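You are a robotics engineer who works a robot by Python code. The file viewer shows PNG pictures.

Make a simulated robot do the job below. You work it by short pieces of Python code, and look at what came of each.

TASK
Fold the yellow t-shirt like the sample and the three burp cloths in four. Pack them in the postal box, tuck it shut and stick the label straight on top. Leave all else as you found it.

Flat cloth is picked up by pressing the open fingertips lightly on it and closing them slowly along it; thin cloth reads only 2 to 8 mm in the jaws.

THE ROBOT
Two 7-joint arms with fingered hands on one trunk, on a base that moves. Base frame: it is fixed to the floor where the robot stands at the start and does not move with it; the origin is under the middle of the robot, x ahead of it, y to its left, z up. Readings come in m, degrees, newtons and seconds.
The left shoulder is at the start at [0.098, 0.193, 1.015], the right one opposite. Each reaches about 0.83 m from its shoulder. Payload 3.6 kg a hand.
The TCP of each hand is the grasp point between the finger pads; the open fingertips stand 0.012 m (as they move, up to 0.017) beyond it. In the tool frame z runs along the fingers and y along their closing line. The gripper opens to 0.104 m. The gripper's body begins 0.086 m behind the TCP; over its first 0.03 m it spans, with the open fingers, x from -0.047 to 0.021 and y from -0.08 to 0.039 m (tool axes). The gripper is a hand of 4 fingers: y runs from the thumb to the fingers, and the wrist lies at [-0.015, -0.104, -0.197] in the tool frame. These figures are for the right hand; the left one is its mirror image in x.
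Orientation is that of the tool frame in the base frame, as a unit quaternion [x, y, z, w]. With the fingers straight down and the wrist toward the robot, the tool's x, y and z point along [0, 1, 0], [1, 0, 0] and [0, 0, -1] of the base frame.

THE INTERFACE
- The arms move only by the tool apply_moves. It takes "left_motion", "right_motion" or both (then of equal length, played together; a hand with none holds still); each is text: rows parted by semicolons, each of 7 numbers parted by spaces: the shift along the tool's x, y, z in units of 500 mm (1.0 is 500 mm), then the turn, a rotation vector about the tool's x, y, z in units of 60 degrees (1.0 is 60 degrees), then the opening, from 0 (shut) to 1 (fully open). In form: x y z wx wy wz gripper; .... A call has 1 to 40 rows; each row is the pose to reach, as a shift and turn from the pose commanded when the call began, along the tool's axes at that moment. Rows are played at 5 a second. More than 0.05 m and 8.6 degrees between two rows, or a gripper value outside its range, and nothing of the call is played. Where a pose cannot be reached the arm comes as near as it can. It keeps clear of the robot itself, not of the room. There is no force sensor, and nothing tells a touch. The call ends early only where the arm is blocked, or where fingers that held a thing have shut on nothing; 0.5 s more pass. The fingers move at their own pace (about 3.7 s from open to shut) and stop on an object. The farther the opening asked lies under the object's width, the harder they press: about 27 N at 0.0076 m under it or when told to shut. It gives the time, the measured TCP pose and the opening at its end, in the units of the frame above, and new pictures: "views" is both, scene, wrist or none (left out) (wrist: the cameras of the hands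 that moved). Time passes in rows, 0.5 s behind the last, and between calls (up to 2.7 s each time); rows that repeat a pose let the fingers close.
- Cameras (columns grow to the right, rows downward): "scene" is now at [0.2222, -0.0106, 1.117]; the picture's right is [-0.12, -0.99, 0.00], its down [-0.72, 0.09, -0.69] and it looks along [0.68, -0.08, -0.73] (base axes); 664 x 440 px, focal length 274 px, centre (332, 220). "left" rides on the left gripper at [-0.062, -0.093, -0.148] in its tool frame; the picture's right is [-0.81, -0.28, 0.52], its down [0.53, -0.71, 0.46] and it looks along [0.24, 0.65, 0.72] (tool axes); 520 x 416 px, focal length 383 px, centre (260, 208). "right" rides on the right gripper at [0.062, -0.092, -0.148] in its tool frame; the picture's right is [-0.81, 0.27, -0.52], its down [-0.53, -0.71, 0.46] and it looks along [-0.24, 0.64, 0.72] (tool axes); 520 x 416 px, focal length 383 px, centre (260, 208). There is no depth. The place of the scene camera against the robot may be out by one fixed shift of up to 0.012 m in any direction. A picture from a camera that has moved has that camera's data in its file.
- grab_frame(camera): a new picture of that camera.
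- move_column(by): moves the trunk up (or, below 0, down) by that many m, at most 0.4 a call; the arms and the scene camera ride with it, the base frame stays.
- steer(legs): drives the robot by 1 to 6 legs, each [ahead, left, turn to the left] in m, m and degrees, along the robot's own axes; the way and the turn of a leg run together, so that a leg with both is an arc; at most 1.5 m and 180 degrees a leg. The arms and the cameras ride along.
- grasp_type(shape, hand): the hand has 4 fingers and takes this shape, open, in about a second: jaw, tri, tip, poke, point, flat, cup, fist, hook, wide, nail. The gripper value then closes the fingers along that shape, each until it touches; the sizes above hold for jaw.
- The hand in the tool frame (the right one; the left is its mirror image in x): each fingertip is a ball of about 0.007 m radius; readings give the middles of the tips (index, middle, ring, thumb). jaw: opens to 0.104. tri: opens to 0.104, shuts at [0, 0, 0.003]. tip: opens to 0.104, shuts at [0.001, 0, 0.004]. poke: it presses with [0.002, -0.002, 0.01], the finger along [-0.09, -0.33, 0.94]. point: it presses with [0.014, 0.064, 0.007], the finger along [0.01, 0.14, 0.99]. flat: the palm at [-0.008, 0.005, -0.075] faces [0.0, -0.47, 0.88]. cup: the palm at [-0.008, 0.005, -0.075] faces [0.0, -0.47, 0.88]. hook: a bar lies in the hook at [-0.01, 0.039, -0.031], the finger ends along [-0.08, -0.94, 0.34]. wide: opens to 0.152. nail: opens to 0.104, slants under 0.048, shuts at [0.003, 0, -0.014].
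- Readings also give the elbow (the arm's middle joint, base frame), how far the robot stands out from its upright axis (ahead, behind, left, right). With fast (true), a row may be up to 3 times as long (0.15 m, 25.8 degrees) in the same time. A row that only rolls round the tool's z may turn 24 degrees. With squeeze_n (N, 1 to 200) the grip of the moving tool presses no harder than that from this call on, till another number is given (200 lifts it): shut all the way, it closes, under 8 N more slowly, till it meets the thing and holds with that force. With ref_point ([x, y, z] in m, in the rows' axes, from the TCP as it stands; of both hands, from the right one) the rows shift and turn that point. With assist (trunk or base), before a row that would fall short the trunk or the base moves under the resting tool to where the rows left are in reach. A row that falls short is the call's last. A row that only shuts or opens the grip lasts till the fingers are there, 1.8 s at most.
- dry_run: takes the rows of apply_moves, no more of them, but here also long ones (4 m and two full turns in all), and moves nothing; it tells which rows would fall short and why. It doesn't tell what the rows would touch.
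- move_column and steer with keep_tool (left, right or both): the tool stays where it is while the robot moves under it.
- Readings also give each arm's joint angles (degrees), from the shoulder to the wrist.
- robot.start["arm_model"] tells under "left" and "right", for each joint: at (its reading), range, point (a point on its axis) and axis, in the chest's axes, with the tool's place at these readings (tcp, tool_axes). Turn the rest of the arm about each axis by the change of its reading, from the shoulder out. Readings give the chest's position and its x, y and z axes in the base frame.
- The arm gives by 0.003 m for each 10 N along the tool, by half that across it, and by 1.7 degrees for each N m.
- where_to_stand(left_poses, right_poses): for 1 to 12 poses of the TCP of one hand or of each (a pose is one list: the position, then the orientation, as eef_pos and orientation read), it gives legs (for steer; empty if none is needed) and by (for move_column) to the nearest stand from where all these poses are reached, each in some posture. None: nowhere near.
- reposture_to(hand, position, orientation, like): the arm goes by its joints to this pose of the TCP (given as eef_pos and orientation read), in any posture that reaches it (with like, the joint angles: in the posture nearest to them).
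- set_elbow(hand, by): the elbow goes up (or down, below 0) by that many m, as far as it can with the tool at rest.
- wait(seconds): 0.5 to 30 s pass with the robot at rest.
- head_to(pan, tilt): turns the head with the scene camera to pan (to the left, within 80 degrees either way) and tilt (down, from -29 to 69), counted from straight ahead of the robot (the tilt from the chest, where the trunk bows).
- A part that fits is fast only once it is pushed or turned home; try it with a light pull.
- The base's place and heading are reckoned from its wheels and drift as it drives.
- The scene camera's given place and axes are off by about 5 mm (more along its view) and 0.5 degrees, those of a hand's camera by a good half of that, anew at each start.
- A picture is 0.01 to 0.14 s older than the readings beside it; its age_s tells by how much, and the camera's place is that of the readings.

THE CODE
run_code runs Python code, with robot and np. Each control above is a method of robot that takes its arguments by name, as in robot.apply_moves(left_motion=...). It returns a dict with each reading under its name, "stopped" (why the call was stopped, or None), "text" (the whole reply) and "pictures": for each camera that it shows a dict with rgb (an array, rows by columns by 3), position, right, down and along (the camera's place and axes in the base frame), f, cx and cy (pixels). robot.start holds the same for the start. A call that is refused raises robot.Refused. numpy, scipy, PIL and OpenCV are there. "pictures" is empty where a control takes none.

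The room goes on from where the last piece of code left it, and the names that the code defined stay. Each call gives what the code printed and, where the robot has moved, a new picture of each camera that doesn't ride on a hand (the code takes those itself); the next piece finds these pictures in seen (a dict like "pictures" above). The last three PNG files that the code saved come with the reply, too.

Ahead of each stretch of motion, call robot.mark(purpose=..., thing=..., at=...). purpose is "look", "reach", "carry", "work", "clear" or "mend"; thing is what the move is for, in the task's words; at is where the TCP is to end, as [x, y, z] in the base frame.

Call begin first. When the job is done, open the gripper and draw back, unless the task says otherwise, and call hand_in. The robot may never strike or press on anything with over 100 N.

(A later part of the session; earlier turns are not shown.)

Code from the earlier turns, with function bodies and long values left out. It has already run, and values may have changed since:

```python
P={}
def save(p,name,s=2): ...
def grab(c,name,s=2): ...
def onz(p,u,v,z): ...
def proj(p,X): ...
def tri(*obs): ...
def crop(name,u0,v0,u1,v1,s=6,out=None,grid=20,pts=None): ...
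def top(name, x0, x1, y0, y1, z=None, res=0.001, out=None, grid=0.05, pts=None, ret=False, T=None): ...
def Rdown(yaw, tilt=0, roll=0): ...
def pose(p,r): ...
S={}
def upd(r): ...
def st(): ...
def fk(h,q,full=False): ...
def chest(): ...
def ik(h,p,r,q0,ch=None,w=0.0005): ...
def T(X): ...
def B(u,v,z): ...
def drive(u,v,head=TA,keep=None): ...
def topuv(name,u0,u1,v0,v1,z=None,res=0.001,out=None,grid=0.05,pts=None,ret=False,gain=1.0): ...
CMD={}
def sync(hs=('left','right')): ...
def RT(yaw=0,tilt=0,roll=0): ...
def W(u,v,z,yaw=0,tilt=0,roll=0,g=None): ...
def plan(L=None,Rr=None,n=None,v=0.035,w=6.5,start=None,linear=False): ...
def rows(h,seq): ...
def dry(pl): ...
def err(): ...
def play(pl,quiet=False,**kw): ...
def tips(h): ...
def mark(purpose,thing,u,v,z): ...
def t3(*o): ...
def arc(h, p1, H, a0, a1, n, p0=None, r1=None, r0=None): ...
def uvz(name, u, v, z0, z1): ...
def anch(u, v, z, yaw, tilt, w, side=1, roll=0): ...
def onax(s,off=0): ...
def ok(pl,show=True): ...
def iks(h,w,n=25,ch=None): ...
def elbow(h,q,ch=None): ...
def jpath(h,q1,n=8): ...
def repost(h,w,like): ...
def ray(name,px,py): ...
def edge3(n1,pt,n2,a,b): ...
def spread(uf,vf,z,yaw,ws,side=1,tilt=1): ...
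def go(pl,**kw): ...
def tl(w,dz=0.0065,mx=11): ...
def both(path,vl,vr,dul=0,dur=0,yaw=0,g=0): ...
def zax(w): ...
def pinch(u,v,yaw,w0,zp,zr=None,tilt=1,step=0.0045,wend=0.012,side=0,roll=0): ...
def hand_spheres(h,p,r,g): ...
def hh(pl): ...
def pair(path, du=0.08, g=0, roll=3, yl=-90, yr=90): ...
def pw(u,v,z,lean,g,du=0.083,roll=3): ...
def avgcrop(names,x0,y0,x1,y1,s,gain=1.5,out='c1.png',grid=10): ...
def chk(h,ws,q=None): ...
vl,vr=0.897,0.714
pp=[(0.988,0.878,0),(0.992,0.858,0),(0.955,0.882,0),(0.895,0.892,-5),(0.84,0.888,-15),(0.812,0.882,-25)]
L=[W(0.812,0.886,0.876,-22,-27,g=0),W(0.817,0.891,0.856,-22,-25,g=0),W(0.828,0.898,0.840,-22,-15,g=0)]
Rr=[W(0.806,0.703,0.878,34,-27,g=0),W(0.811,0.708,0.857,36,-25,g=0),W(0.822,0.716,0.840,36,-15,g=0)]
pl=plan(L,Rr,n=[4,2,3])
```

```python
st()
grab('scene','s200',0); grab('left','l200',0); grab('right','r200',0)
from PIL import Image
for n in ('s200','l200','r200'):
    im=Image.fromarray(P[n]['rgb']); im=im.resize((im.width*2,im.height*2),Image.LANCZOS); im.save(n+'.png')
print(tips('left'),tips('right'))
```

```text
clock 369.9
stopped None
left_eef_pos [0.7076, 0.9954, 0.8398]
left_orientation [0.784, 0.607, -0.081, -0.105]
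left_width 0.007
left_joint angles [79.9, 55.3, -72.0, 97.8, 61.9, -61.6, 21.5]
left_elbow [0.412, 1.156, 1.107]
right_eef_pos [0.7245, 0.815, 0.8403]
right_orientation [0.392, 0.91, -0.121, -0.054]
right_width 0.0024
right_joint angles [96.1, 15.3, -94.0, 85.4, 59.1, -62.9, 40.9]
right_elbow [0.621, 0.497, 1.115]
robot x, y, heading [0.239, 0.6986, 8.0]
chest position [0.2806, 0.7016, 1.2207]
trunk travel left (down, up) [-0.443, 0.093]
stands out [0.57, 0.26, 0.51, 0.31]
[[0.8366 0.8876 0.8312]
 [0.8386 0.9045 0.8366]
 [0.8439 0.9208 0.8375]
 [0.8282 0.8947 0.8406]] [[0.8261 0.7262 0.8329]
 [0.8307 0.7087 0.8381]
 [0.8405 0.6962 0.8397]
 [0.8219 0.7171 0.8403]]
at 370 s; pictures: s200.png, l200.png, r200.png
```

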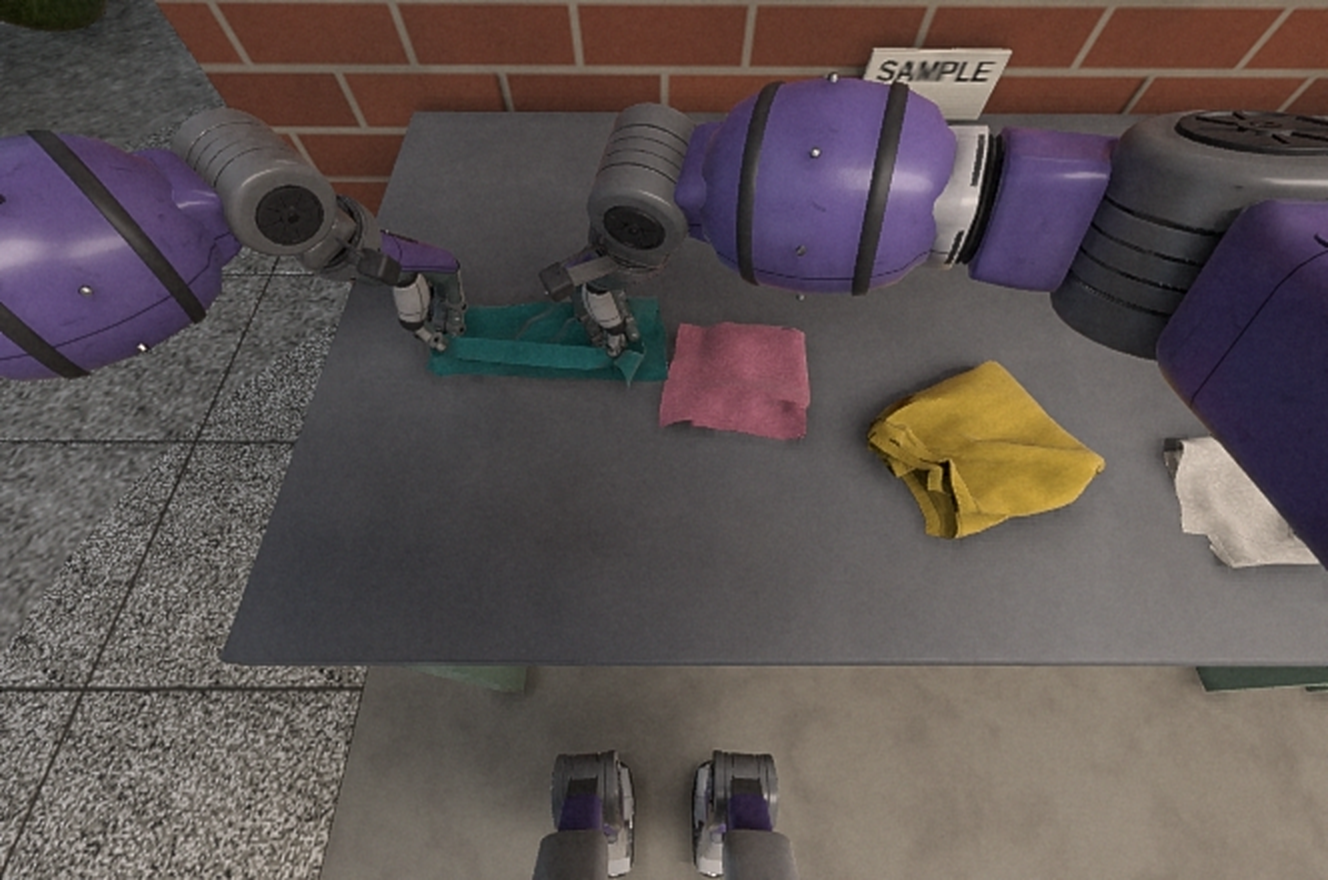

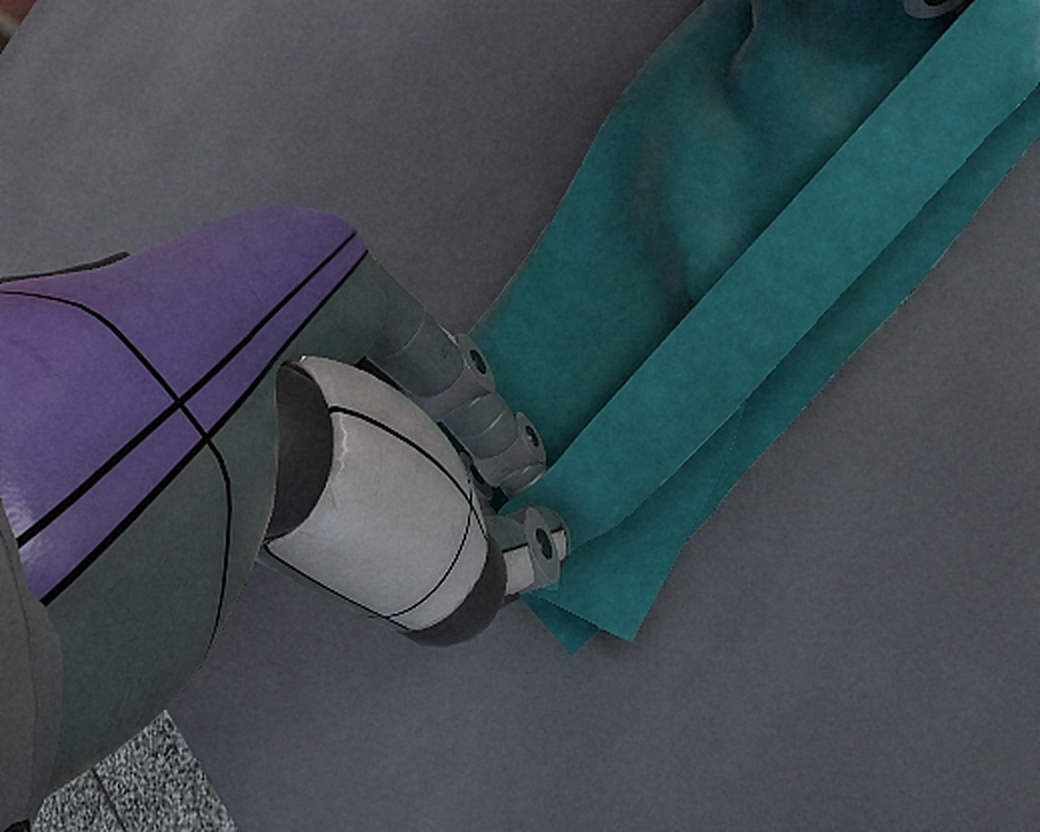

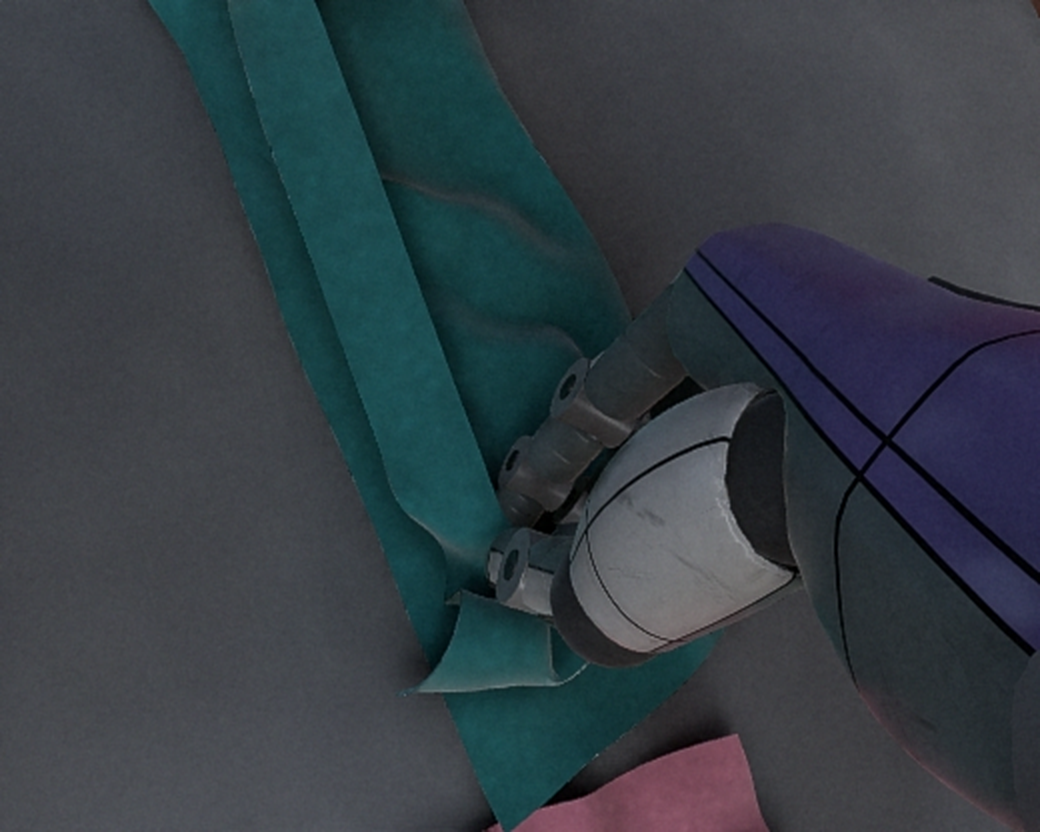

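```python
crop('s200',200,130,420,230,6,out='c1.png',grid=0)
crop('r200',170,220,380,416,5,out='c2.png',grid=0)
topuv('s200',0.70,0.98,0.48,0.98,z=0.828,res=0.0005,out='c3.png',gain=1.5)
print(CMD['left'][2],CMD['right'][2])
```

```text
0.0 0.0
at 370 s; pictures: c1.png, c2.png, c3.png
```

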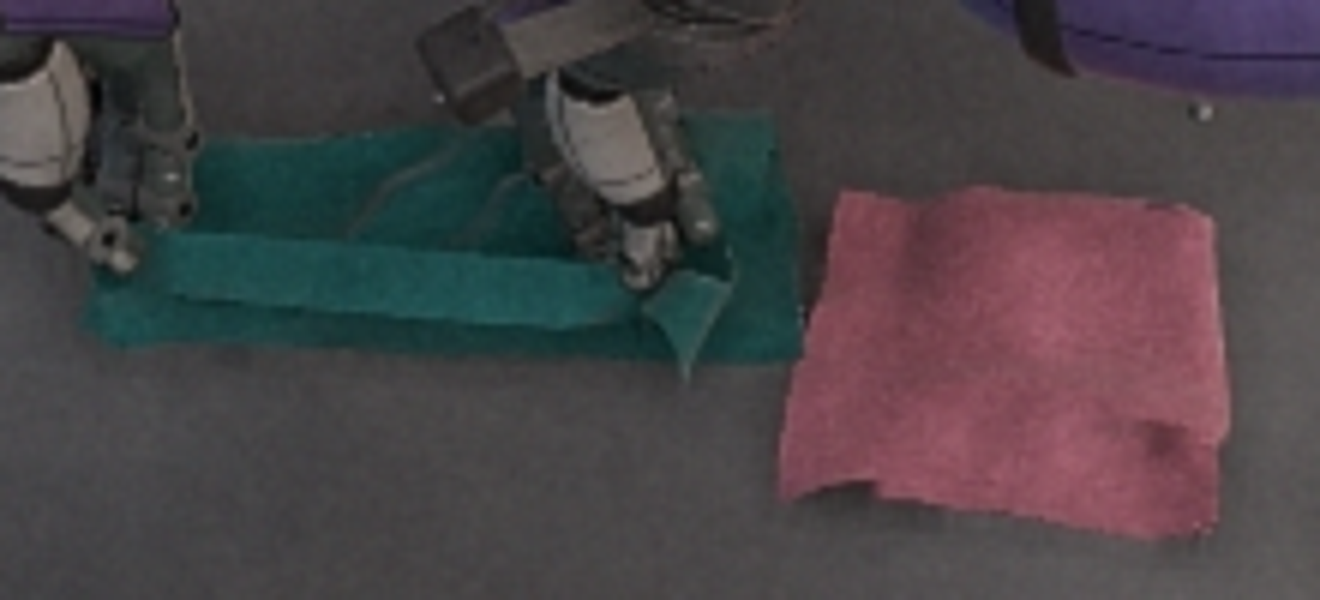

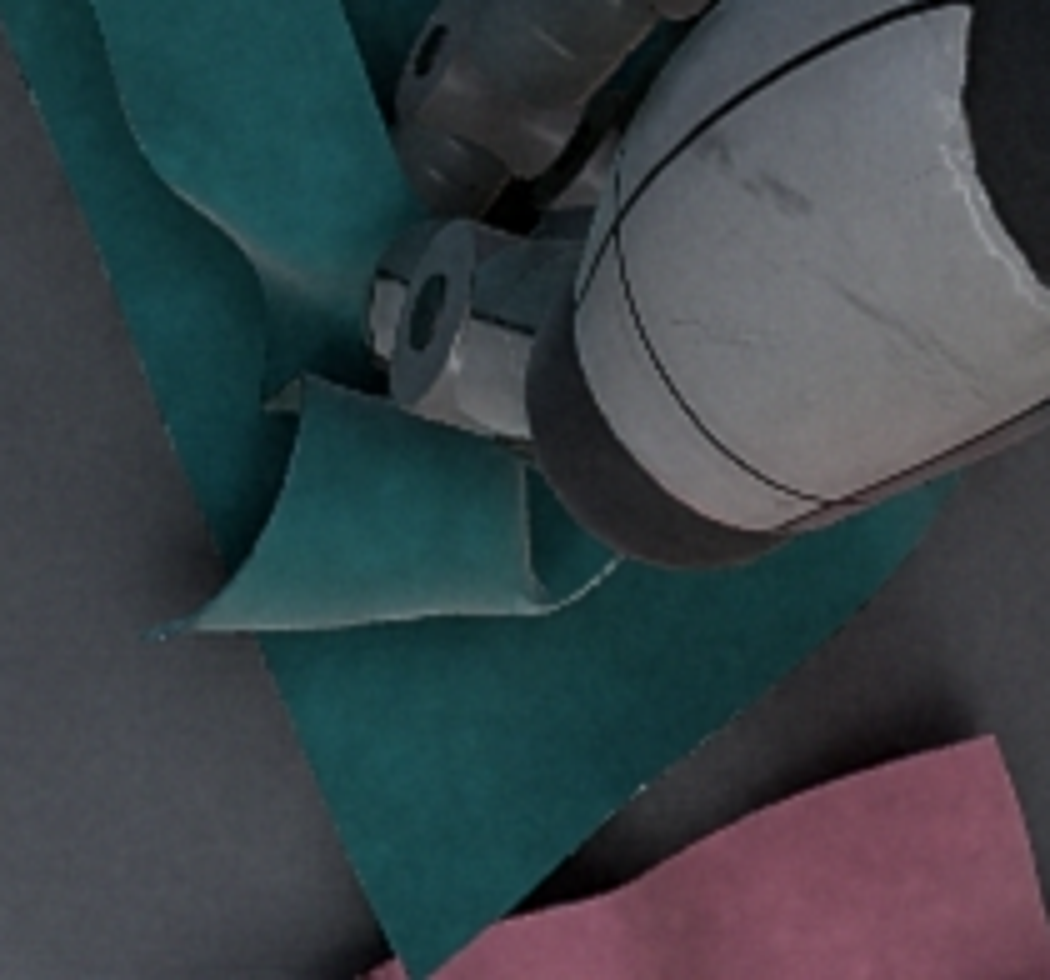

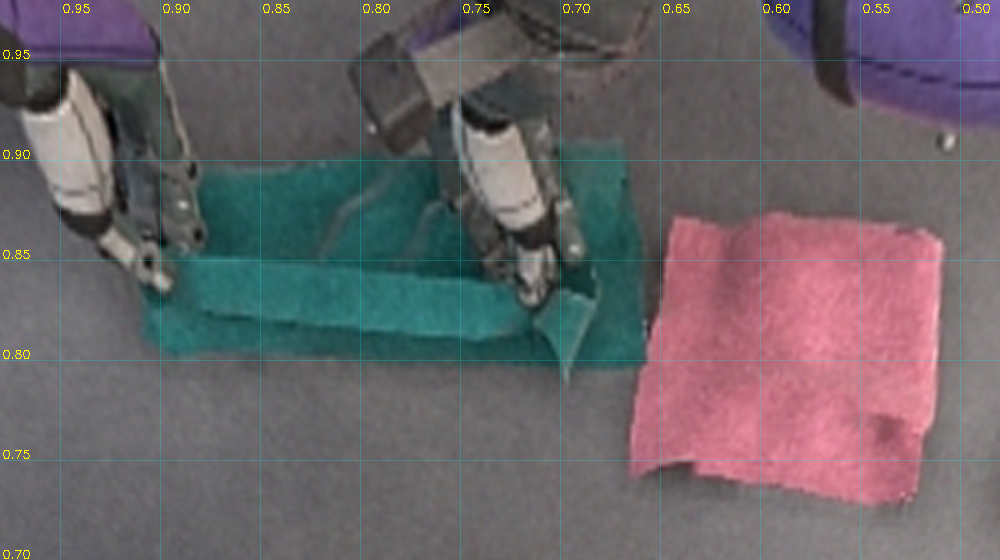

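```python
tl=(0.824,0.8955); tr=(0.818,0.7155)
L=[anch(tl[0]+0.002,tl[1],0.836,-20,-7,0.0,-1),anch(*tl,0.8315,-17,1,0.0,-1)]
Rr=[anch(tr[0]+0.002,tr[1],0.836,33,-7,0.0,-1),anch(*tr,0.8315,28,1,0.0,-1)]
ws=np.arange(0.012,0.0621,0.0055)
for i,w in enumerate(ws):
    f=(i+1)/len(ws)
    L.append(anch(*tl,0.8315,-17+17*min(1,f*1.5),1.5,w,-1))
    Rr.append(anch(*tr,0.8315,28-33*min(1,f*1.5),1.5,w,-1))
L.append(L[-1]);Rr.append(Rr[-1])
L.append(anch(*tl,0.845,0,1,ws[-1],-1)); Rr.append(anch(*tr,0.845,-5,1,ws[-1],-1))
L.append(anch(*tl,0.90,0,1,ws[-1],-1)); Rr.append(anch(*tr,0.90,-5,1,ws[-1],-1))
pl=plan(L,Rr,n=[1]*(len(L)-1)+[2])
print(L[0],ok(pl))
```

```text
(array([0.7132, 0.9915, 0.8351]), Rotation.from_matrix(array([[ 0.2198,  0.9683, -0.1189],
                            [ 0.9755, -0.2182,  0.0268],
                            [ 0.    , -0.1219, -0.9925]])), 0.0) True
at 370 s; pictures: scene
```

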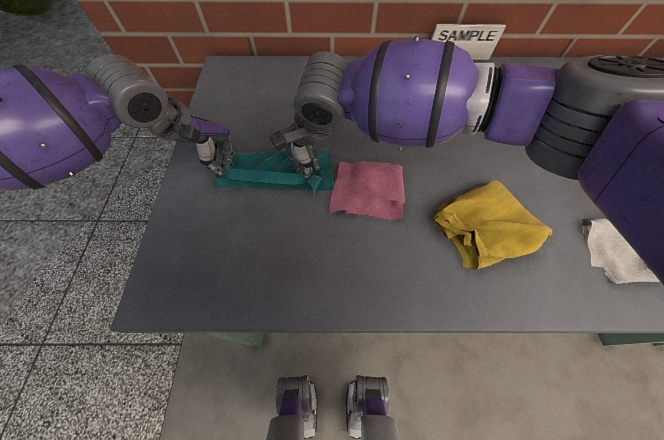

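```python
tl=(0.816,0.899); tr=(0.812,0.712)
L=[W(0.827,0.898,0.836,-20,-7,g=0),W(0.826,0.897,0.8318,-17,1,g=0)]
Rr=[W(0.821,0.716,0.836,33,-7,g=0),W(0.820,0.716,0.8318,28,1,g=0)]
for i,w in enumerate(ws):
    f=(i+1)/len(ws)
    L.append(anch(*tl,0.8315,-17+17*min(1,f*1.5),1.5,w,-1))
    Rr.append(anch(*tr,0.8315,28-33*min(1,f*1.5),1.5,w,-1))
L.append(L[-1]);Rr.append(Rr[-1])
L.append(anch(*tl,0.845,0,1,ws[-1],-1)); Rr.append(anch(*tr,0.845,-5,1,ws[-1],-1))
L.append(anch(*tl,0.91,0,1,ws[-1],-1)); Rr.append(anch(*tr,0.91,-5,1,ws[-1],-1))
pl=plan(L,Rr,n=[1]*(len(L)-1)+[2])
mark('clear','teal burp cloth',0.85,0.80,0.91)
go(pl); st()
grab('scene','s201',0); grab('left','l201',2); grab('right','r201',2)
topuv('s201',0.70,0.98,0.48,0.98,z=0.828,res=0.0005,out='c3.png',gain=1.5)
```

```text
Traceback (most recent call last):
  File "code159", line 13, in <module>
    go(pl); st()
    ~~^^^^
  File "code93", line 3, in go
    if ok(pl): play(pl,**kw)
               ~~~~^^^^^^^^^
  File "code14", line 46, in play
    r=upd(robot.apply_moves(**{h+'_motion':rows(h,s[i:i+40]) for h,s in pl.items()},**kw))
          ~~~~~~~~~~~~~~~~~^^^^^^^^^^^^^^^^^^^^^^^^^^^^^^^^^^^^^^^^^^^^^^^^^^^^^^^^^^^^^^
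Refused: row 2 steps farther than a row can; nothing moved
at 370 s; pictures: scene
```

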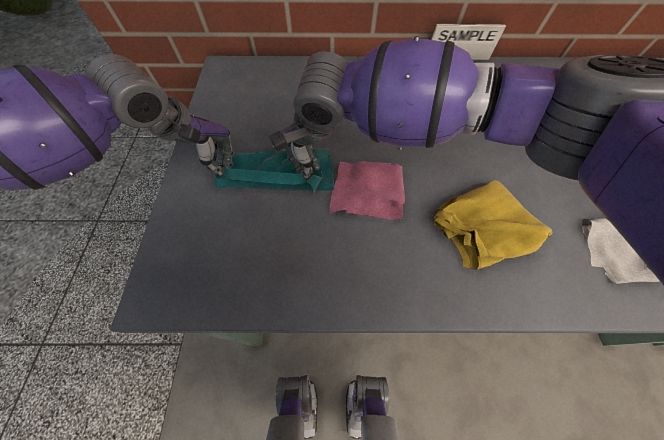

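```python
pl=plan(L,Rr,n=[1,2]+[1]*(len(L)-3)+[2])
go(pl); st()
grab('scene','s201',0); grab('left','l201',2); grab('right','r201',2)
topuv('s201',0.70,0.98,0.48,0.98,z=0.828,res=0.0005,out='c3.png',gain=1.5)
```

```text
["left joints allow a turn about the tool's z of: [200.0, -130.0]", "right joints allow a turn about the tool's z of: [100.0, -150.0]"]
rows 17 clock 373.9
left at [0.8544 0.8989 0.9105] off mm [ 0.3 -0.1 -0.2] deg 0.13 w 0.0603 jaw q [75.6, 59.7, -62.5, 112.6, 40.5, -66.6, 54.2]
right at [0.8502 0.7081 0.9105] off mm [ 0.1 -0.6 -0.2] deg 0.23 w 0.0598 jaw q [92.2, 14.1, -84.1, 97.8, 30.9, -90.8, 85.8]
clock 373.9
stopped None
left_eef_pos [0.7333, 1.0002, 0.9105]
left_orientation [0.66, 0.751, 0.006, 0.005]
left_width 0.0603
left_joint angles [75.6, 59.7, -62.5, 112.6, 40.5, -66.6, 54.2]
left_elbow [0.389, 1.168, 1.111]
right_eef_pos [0.7533, 0.8104, 0.9105]
right_orientation [0.693, 0.721, 0.008, 0.007]
right_width 0.0598
right_joint angles [92.2, 14.1, -84.1, 97.8, 30.9, -90.8, 85.8]
right_elbow [0.6161, 0.503, 1.1]
robot x, y, heading [0.239, 0.6986, 8.0]
chest position [0.2807, 0.7015, 1.2208]
trunk travel left (down, up) [-0.443, 0.093]
stands out [0.6, 0.26, 0.52, 0.3]
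at 374 s; pictures: scene, l201.png, r201.png, c3.png
```

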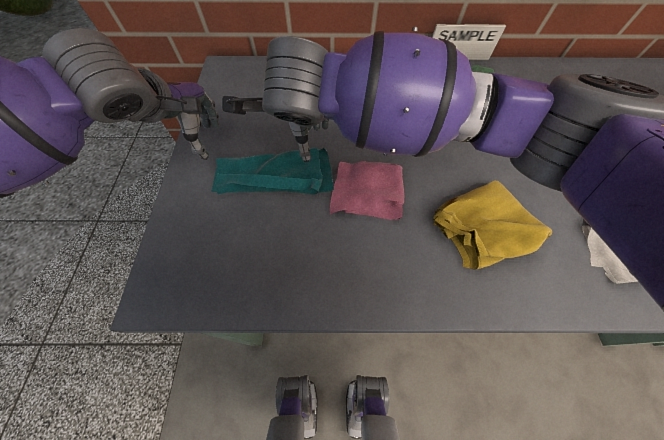

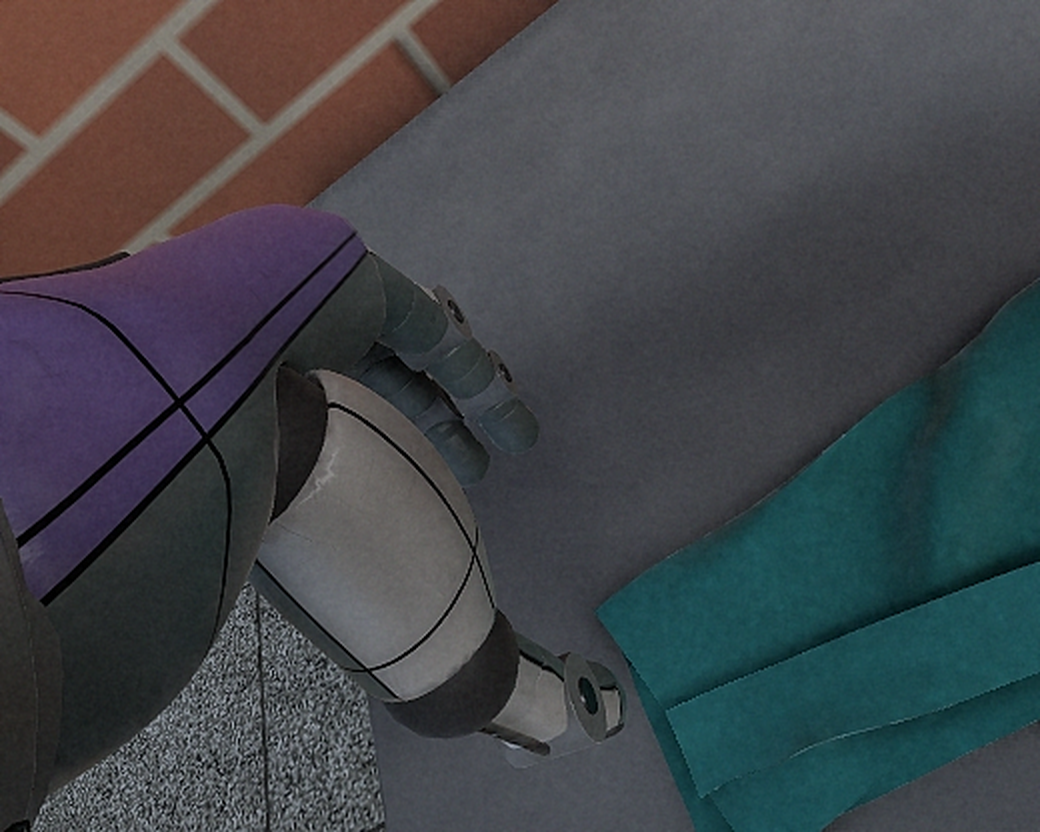

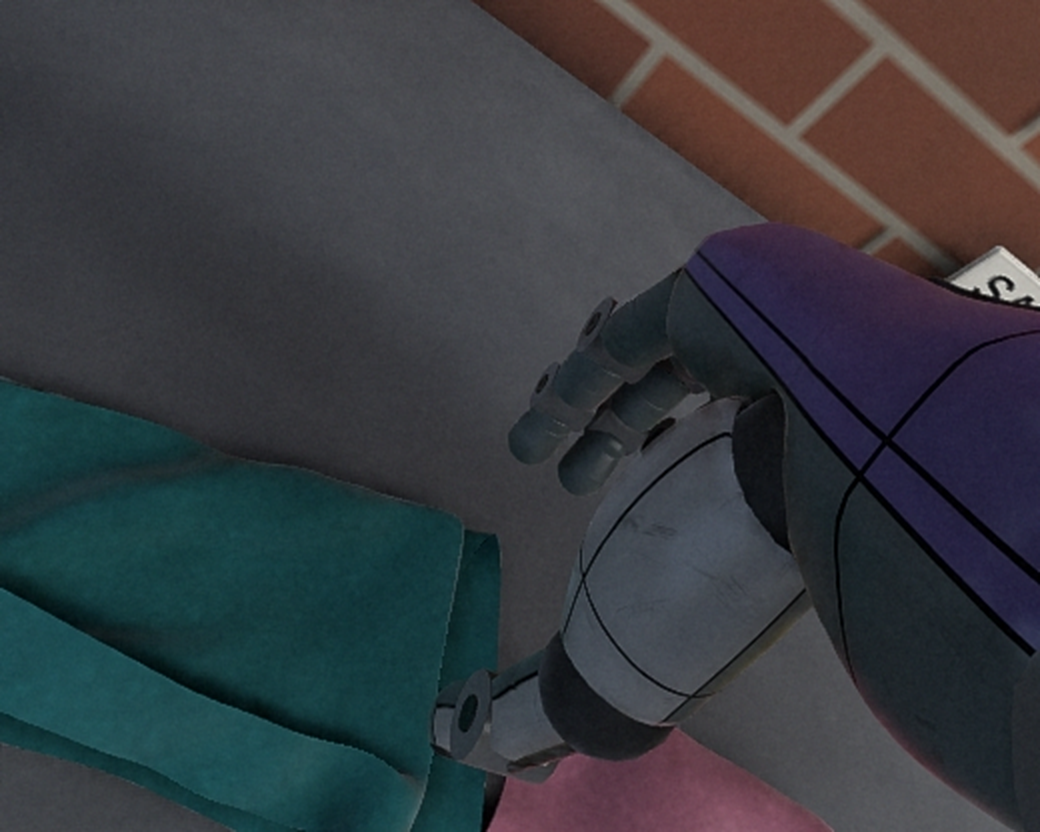

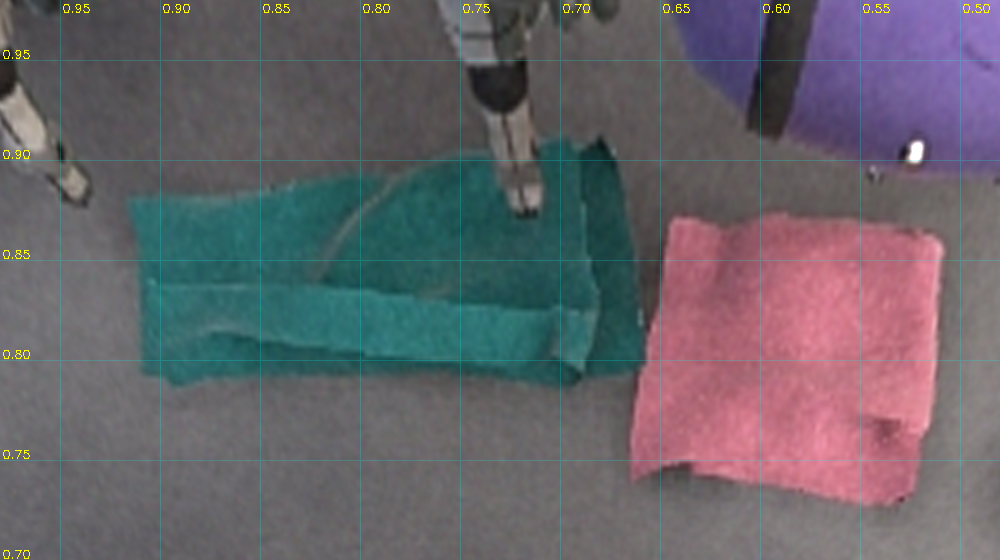

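```python
for i in range(6): grab('scene','s201_%d'%i,0)
avgcrop(['s201_%d'%i for i in range(6)],200,135,350,205,9,1.8,'c1.png',0)
for i in range(3): grab('left','l201_%d'%i,0); grab('right','r201_%d'%i,0)
avgcrop(['l201_%d'%i for i in range(3)],280,240,520,416,5,2.0,'c2.png',0)
avgcrop(['r201_%d'%i for i in range(3)],0,180,300,416,4,2.0,'c3.png',0)
```

```text
Traceback (most recent call last):
  File "code161", line 2, in <module>
    avgcrop(['s201_%d'%i for i in range(6)],200,135,350,205,9,1.8,'c1.png',0)
    ~~~~~~~^^^^^^^^^^^^^^^^^^^^^^^^^^^^^^^^^^^^^^^^^^^^^^^^^^^^^^^^^^^^^^^^^^
  File "code142", line 7, in avgcrop
    for x in range(-(-x0//grid)*grid,x1,grid): d.line([((x-x0)*s,0),((x-x0)*s,8)],fill='yellow'); d.text(((x-x0)*s+2,10),str(x),fill='yellow')
                     ~~~^^~~~~
ZeroDivisionError: integer division or modulo by zero
at 374 s; pictures: none, as the robot has not moved
```

```python
avgcrop(['s201_%d'%i for i in range(6)],200,135,350,205,9,1.8,'c1.png',20)
for i in range(3): grab('left','l201_%d'%i,0); grab('right','r201_%d'%i,0)
avgcrop(['l201_%d'%i for i in range(3)],280,240,520,416,5,2.0,'c2.png',20)
avgcrop(['r201_%d'%i for i in range(3)],0,180,300,416,4,2.0,'c3.png',20)
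```

```text
at 374 s; pictures: c1.png, c2.png, c3.png
```

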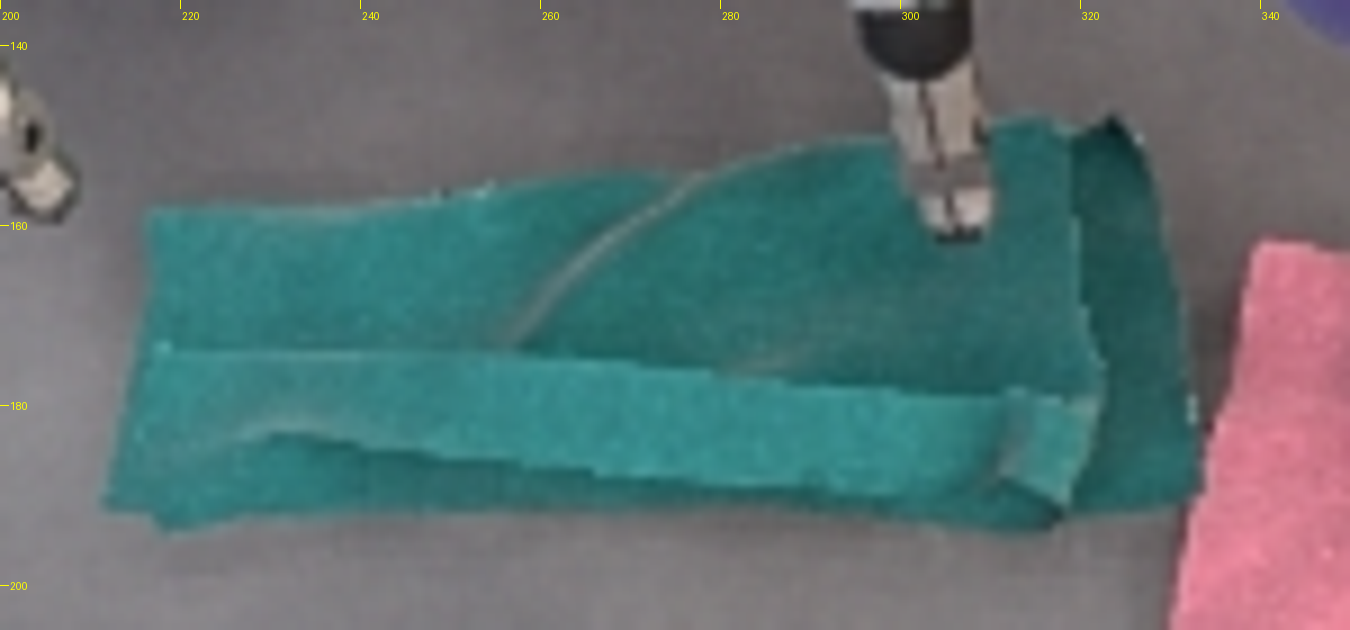

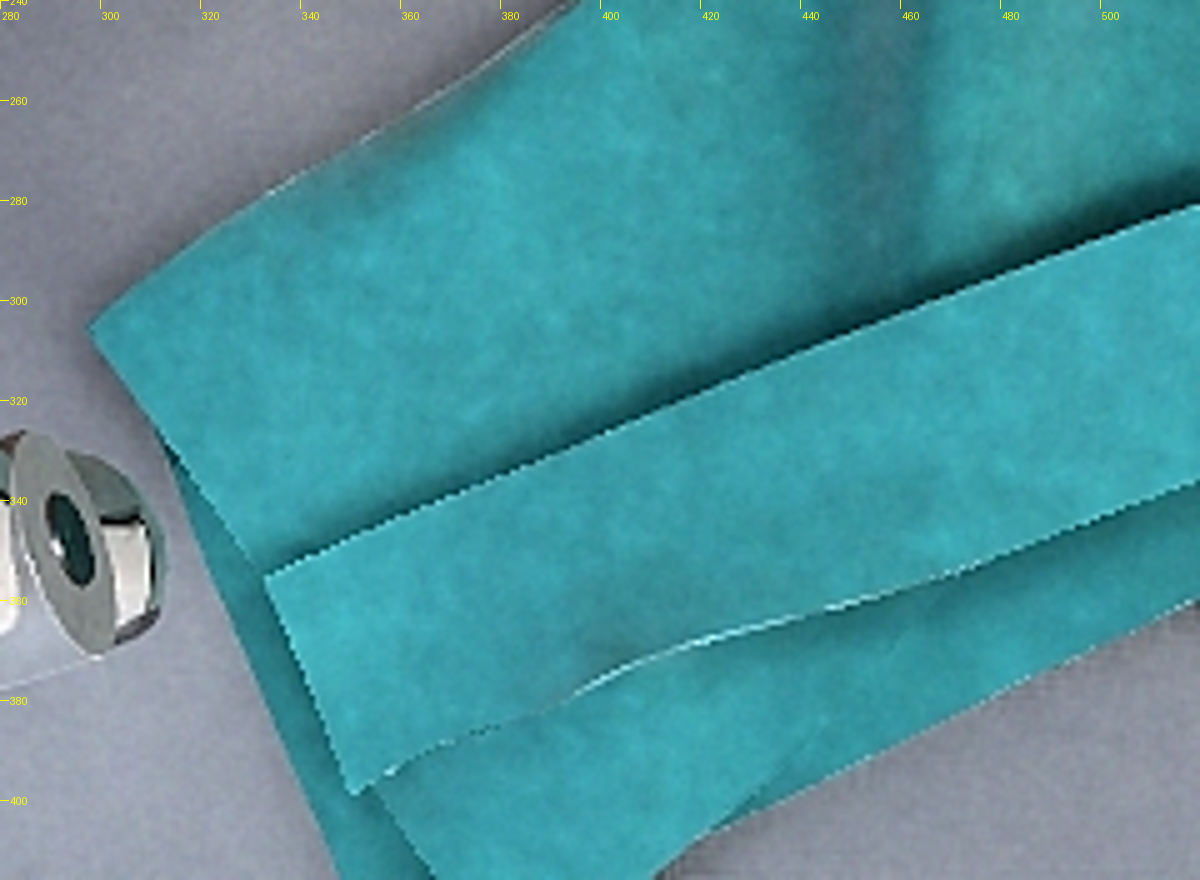

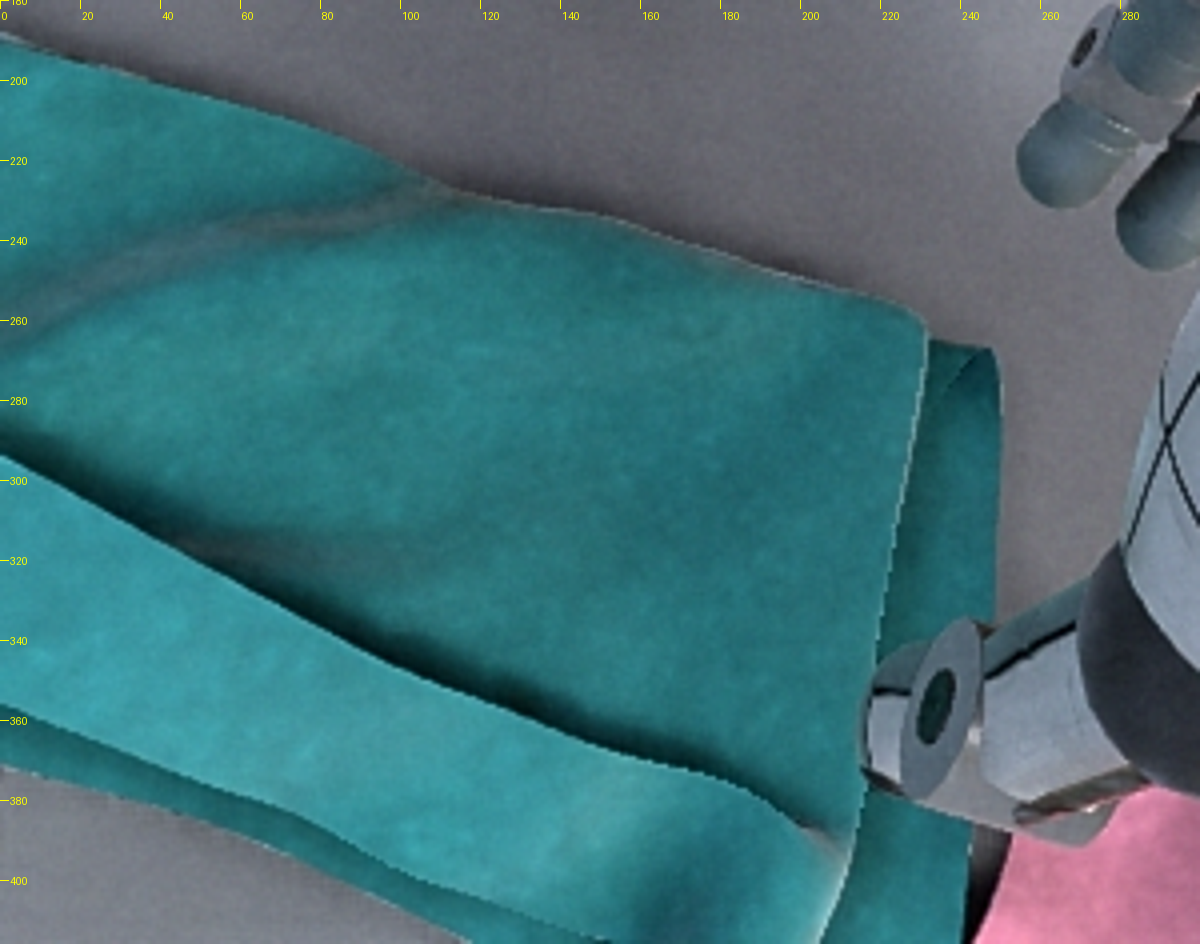

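```python
print(t3(('l201',333,355.5),('s201',218,173.6)))
print(t3(('l201',298,306),('s201',216,158.3)))
print(t3(('r201',231,260),('s201',318,148.5)))
print(t3(('r201',248,267),('s201',324,148)))
print(t3(('r201',212,397),('s201',322,179)))
print(t3(('l200',315,320),('s200',218,189)))
for z in (0.828,0.836,0.845):
    print(z,[np.round(T(onz('l201',x,y,z)),4) for x,y in ((333,355.5),(351,399),(430,367),(520,336),(520,281))])
import inspect
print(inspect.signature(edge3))
```

```text
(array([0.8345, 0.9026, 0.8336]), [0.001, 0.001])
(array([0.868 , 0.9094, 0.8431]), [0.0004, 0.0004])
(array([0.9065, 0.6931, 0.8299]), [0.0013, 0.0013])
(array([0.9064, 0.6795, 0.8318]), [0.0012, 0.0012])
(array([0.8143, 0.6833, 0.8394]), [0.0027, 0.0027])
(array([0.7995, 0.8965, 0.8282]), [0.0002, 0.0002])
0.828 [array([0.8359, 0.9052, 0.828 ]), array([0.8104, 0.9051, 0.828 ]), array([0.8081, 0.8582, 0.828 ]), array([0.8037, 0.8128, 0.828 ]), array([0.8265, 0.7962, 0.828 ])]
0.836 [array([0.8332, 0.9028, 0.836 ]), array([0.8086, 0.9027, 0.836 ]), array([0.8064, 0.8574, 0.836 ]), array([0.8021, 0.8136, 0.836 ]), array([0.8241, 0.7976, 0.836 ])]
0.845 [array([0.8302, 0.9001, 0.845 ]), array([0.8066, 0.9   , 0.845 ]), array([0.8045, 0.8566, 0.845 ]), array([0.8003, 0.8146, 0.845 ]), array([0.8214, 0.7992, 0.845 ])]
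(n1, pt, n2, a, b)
at 374 s; pictures: none, as the robot has not moved
```

```python
tl=(0.807,0.894); tr=(0.800,0.693)
zl,zr_=0.8358,0.8365
w0=0.027
L=[anch(*tl,0.875,0,2,0.04,-1),anch(*tl,0.85,0,2,w0,-1),anch(*tl,zl,0,2,w0,-1)]
Rr=[anch(*tr,0.875,0,2,0.04,-1),anch(*tr,0.85,0,2,w0,-1),anch(*tr,zr_,0,2,w0,-1)]
n=[3,3,2]
for w in (0.0225,0.018,0.0135,0.009,0.004,0.0,0.0,0.0):
    L.append(anch(*tl,zl,0,2,w,-1)); Rr.append(anch(*tr,zr_,0,2,w,-1)); n.append(1)
L+=[W(0.818,0.894,0.85,0,2,g=0),W(0.835,0.895,0.875,0,2,g=0)]
Rr+=[W(0.812,0.692,0.85,0,2,g=0),W(0.833,0.688,0.875,0,2,g=0)]
n+=[2,2]
pl=plan(L,Rr,n=n)
mark('mend','teal burp cloth',0.835,0.79,0.875)
go(pl)
grab('scene','s202',0); grab('left','l202',2); grab('right','r202',2)
crop('s202',190,110,420,230,6,out='c1.png',grid=0)
```

```text
STOPPED stopped in row 20 (right hand): the held thing left the tool; the commanded pose is now the measured one
clock: 378.4
left_eef_pos: [0.7151, 0.9934, 0.8751]
left_orientation: [0.66, 0.751, 0.012, 0.011]
left_width: 0.0
left_shape: jaw
left_fingertips: [[-0.0076, 0.0019, 0.0041], [0.011, 0.0033, 0.0053], [0.0277, 0.0004, 0.0007], [0.0013, -0.0049, 0.0038]]
left_joint angles: [68.7, 60.2, -62.4, 114.8, 33.1, -63.6, 58.5]
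left_elbow: [0.374, 1.168, 1.096]
right_eef_pos: [0.7399, 0.7878, 0.8748]
right_orientation: [0.661, 0.75, 0.012, 0.012]
right_width: 0.0
right_shape: jaw
right_fingertips: [[0.0051, 0.0043, 0.0038], [-0.0109, 0.0048, 0.0037], [-0.0269, 0.0036, -0.0002], [-0.0003, -0.0054, 0.0032]]
rows 20 clock 378.4
left at [0.8355 0.8945 0.8751] off mm [0. 0. 0.] deg 0.0 w 0.0 jaw q [68.7, 60.2, -62.4, 114.8, 33.1, -63.6, 58.5]
right at [0.834  0.6874 0.8748] off mm [0. 0. 0.] deg 0.0 w 0.0 jaw q [88.7, 19.8, -87.6, 102.9, 26.7, -85.1, 85.1]
at 378 s; pictures: scene, l202.png, r202.png, c1.png
```

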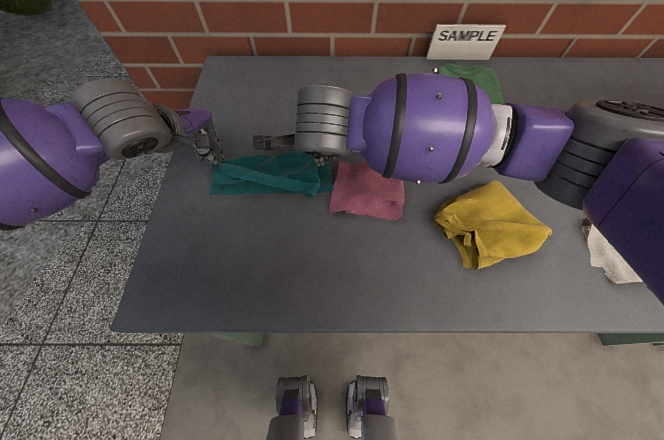

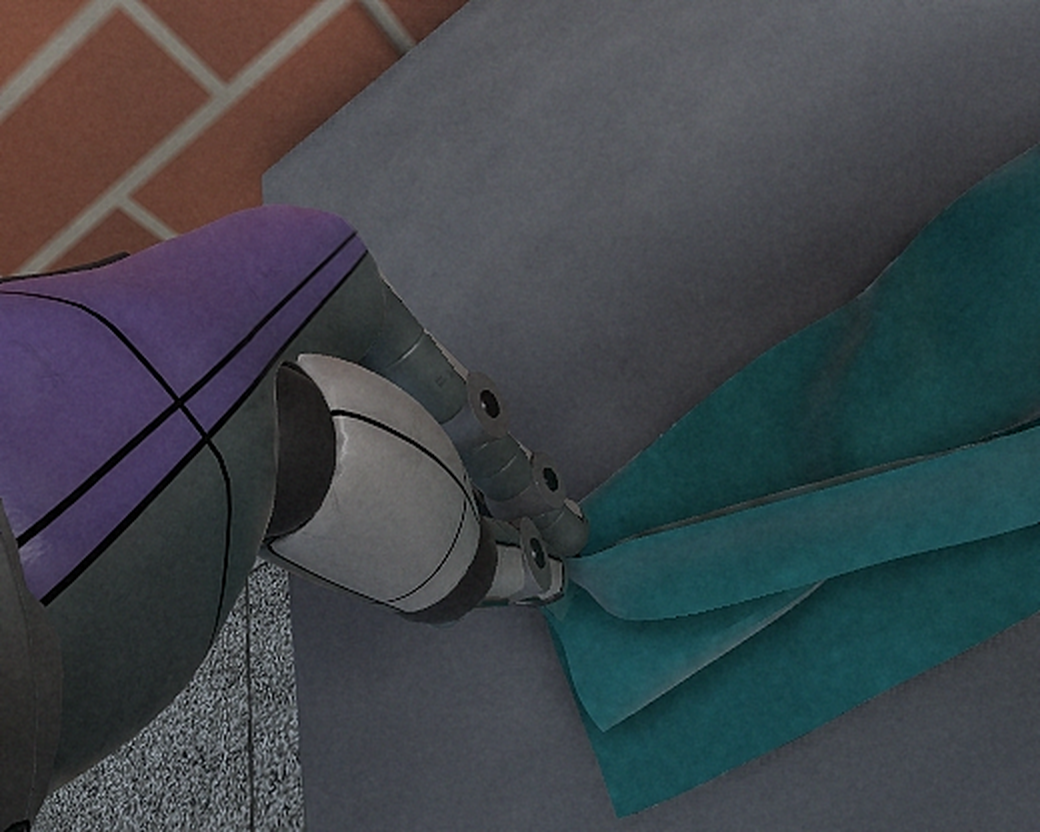

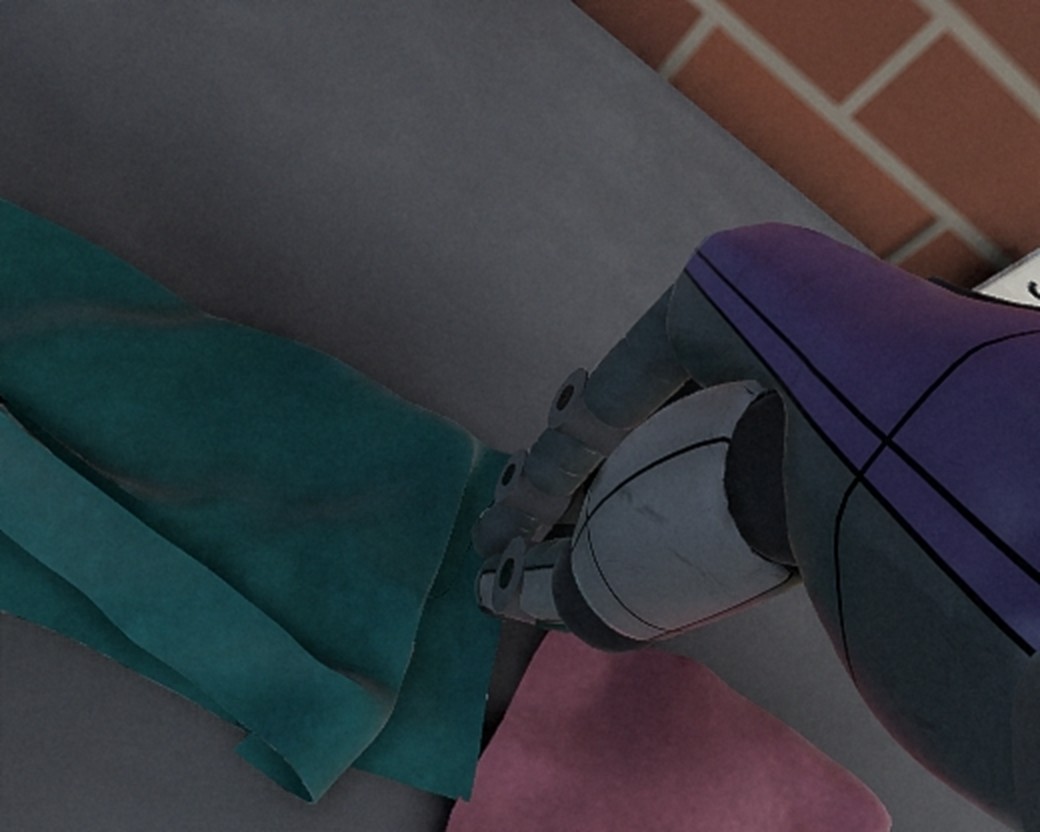

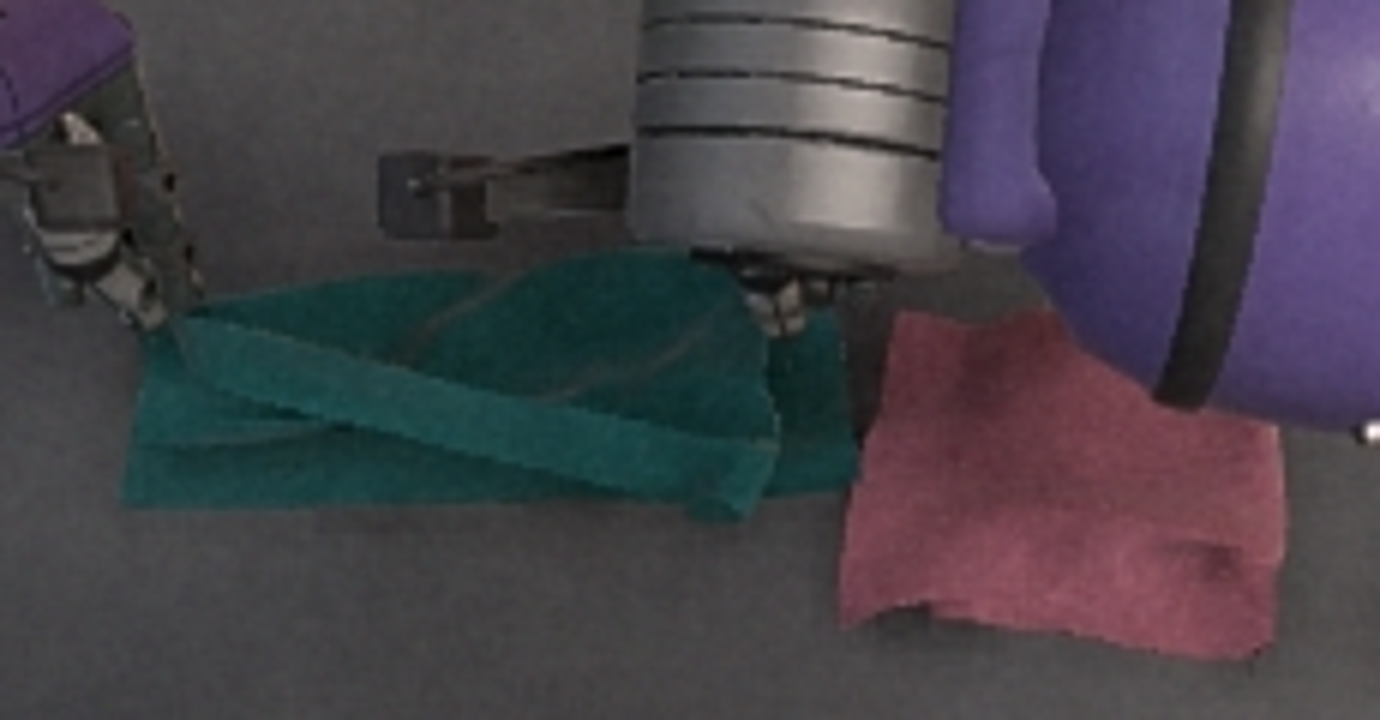

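```python
for i in range(3): grab('right','r202_%d'%i,0); grab('scene','s202_%d'%i,0)
avgcrop(['r202_%d'%i for i in range(3)],60,280,260,416,6,2.2,'c1.png',20)
avgcrop(['s202_%d'%i for i in range(3)],280,155,350,205,16,2.0,'c2.png',10)
print(CMD['left'][2],CMD['right'][2])
```

```text
0.0 0.0
at 378 s; pictures: c1.png, c2.png
```

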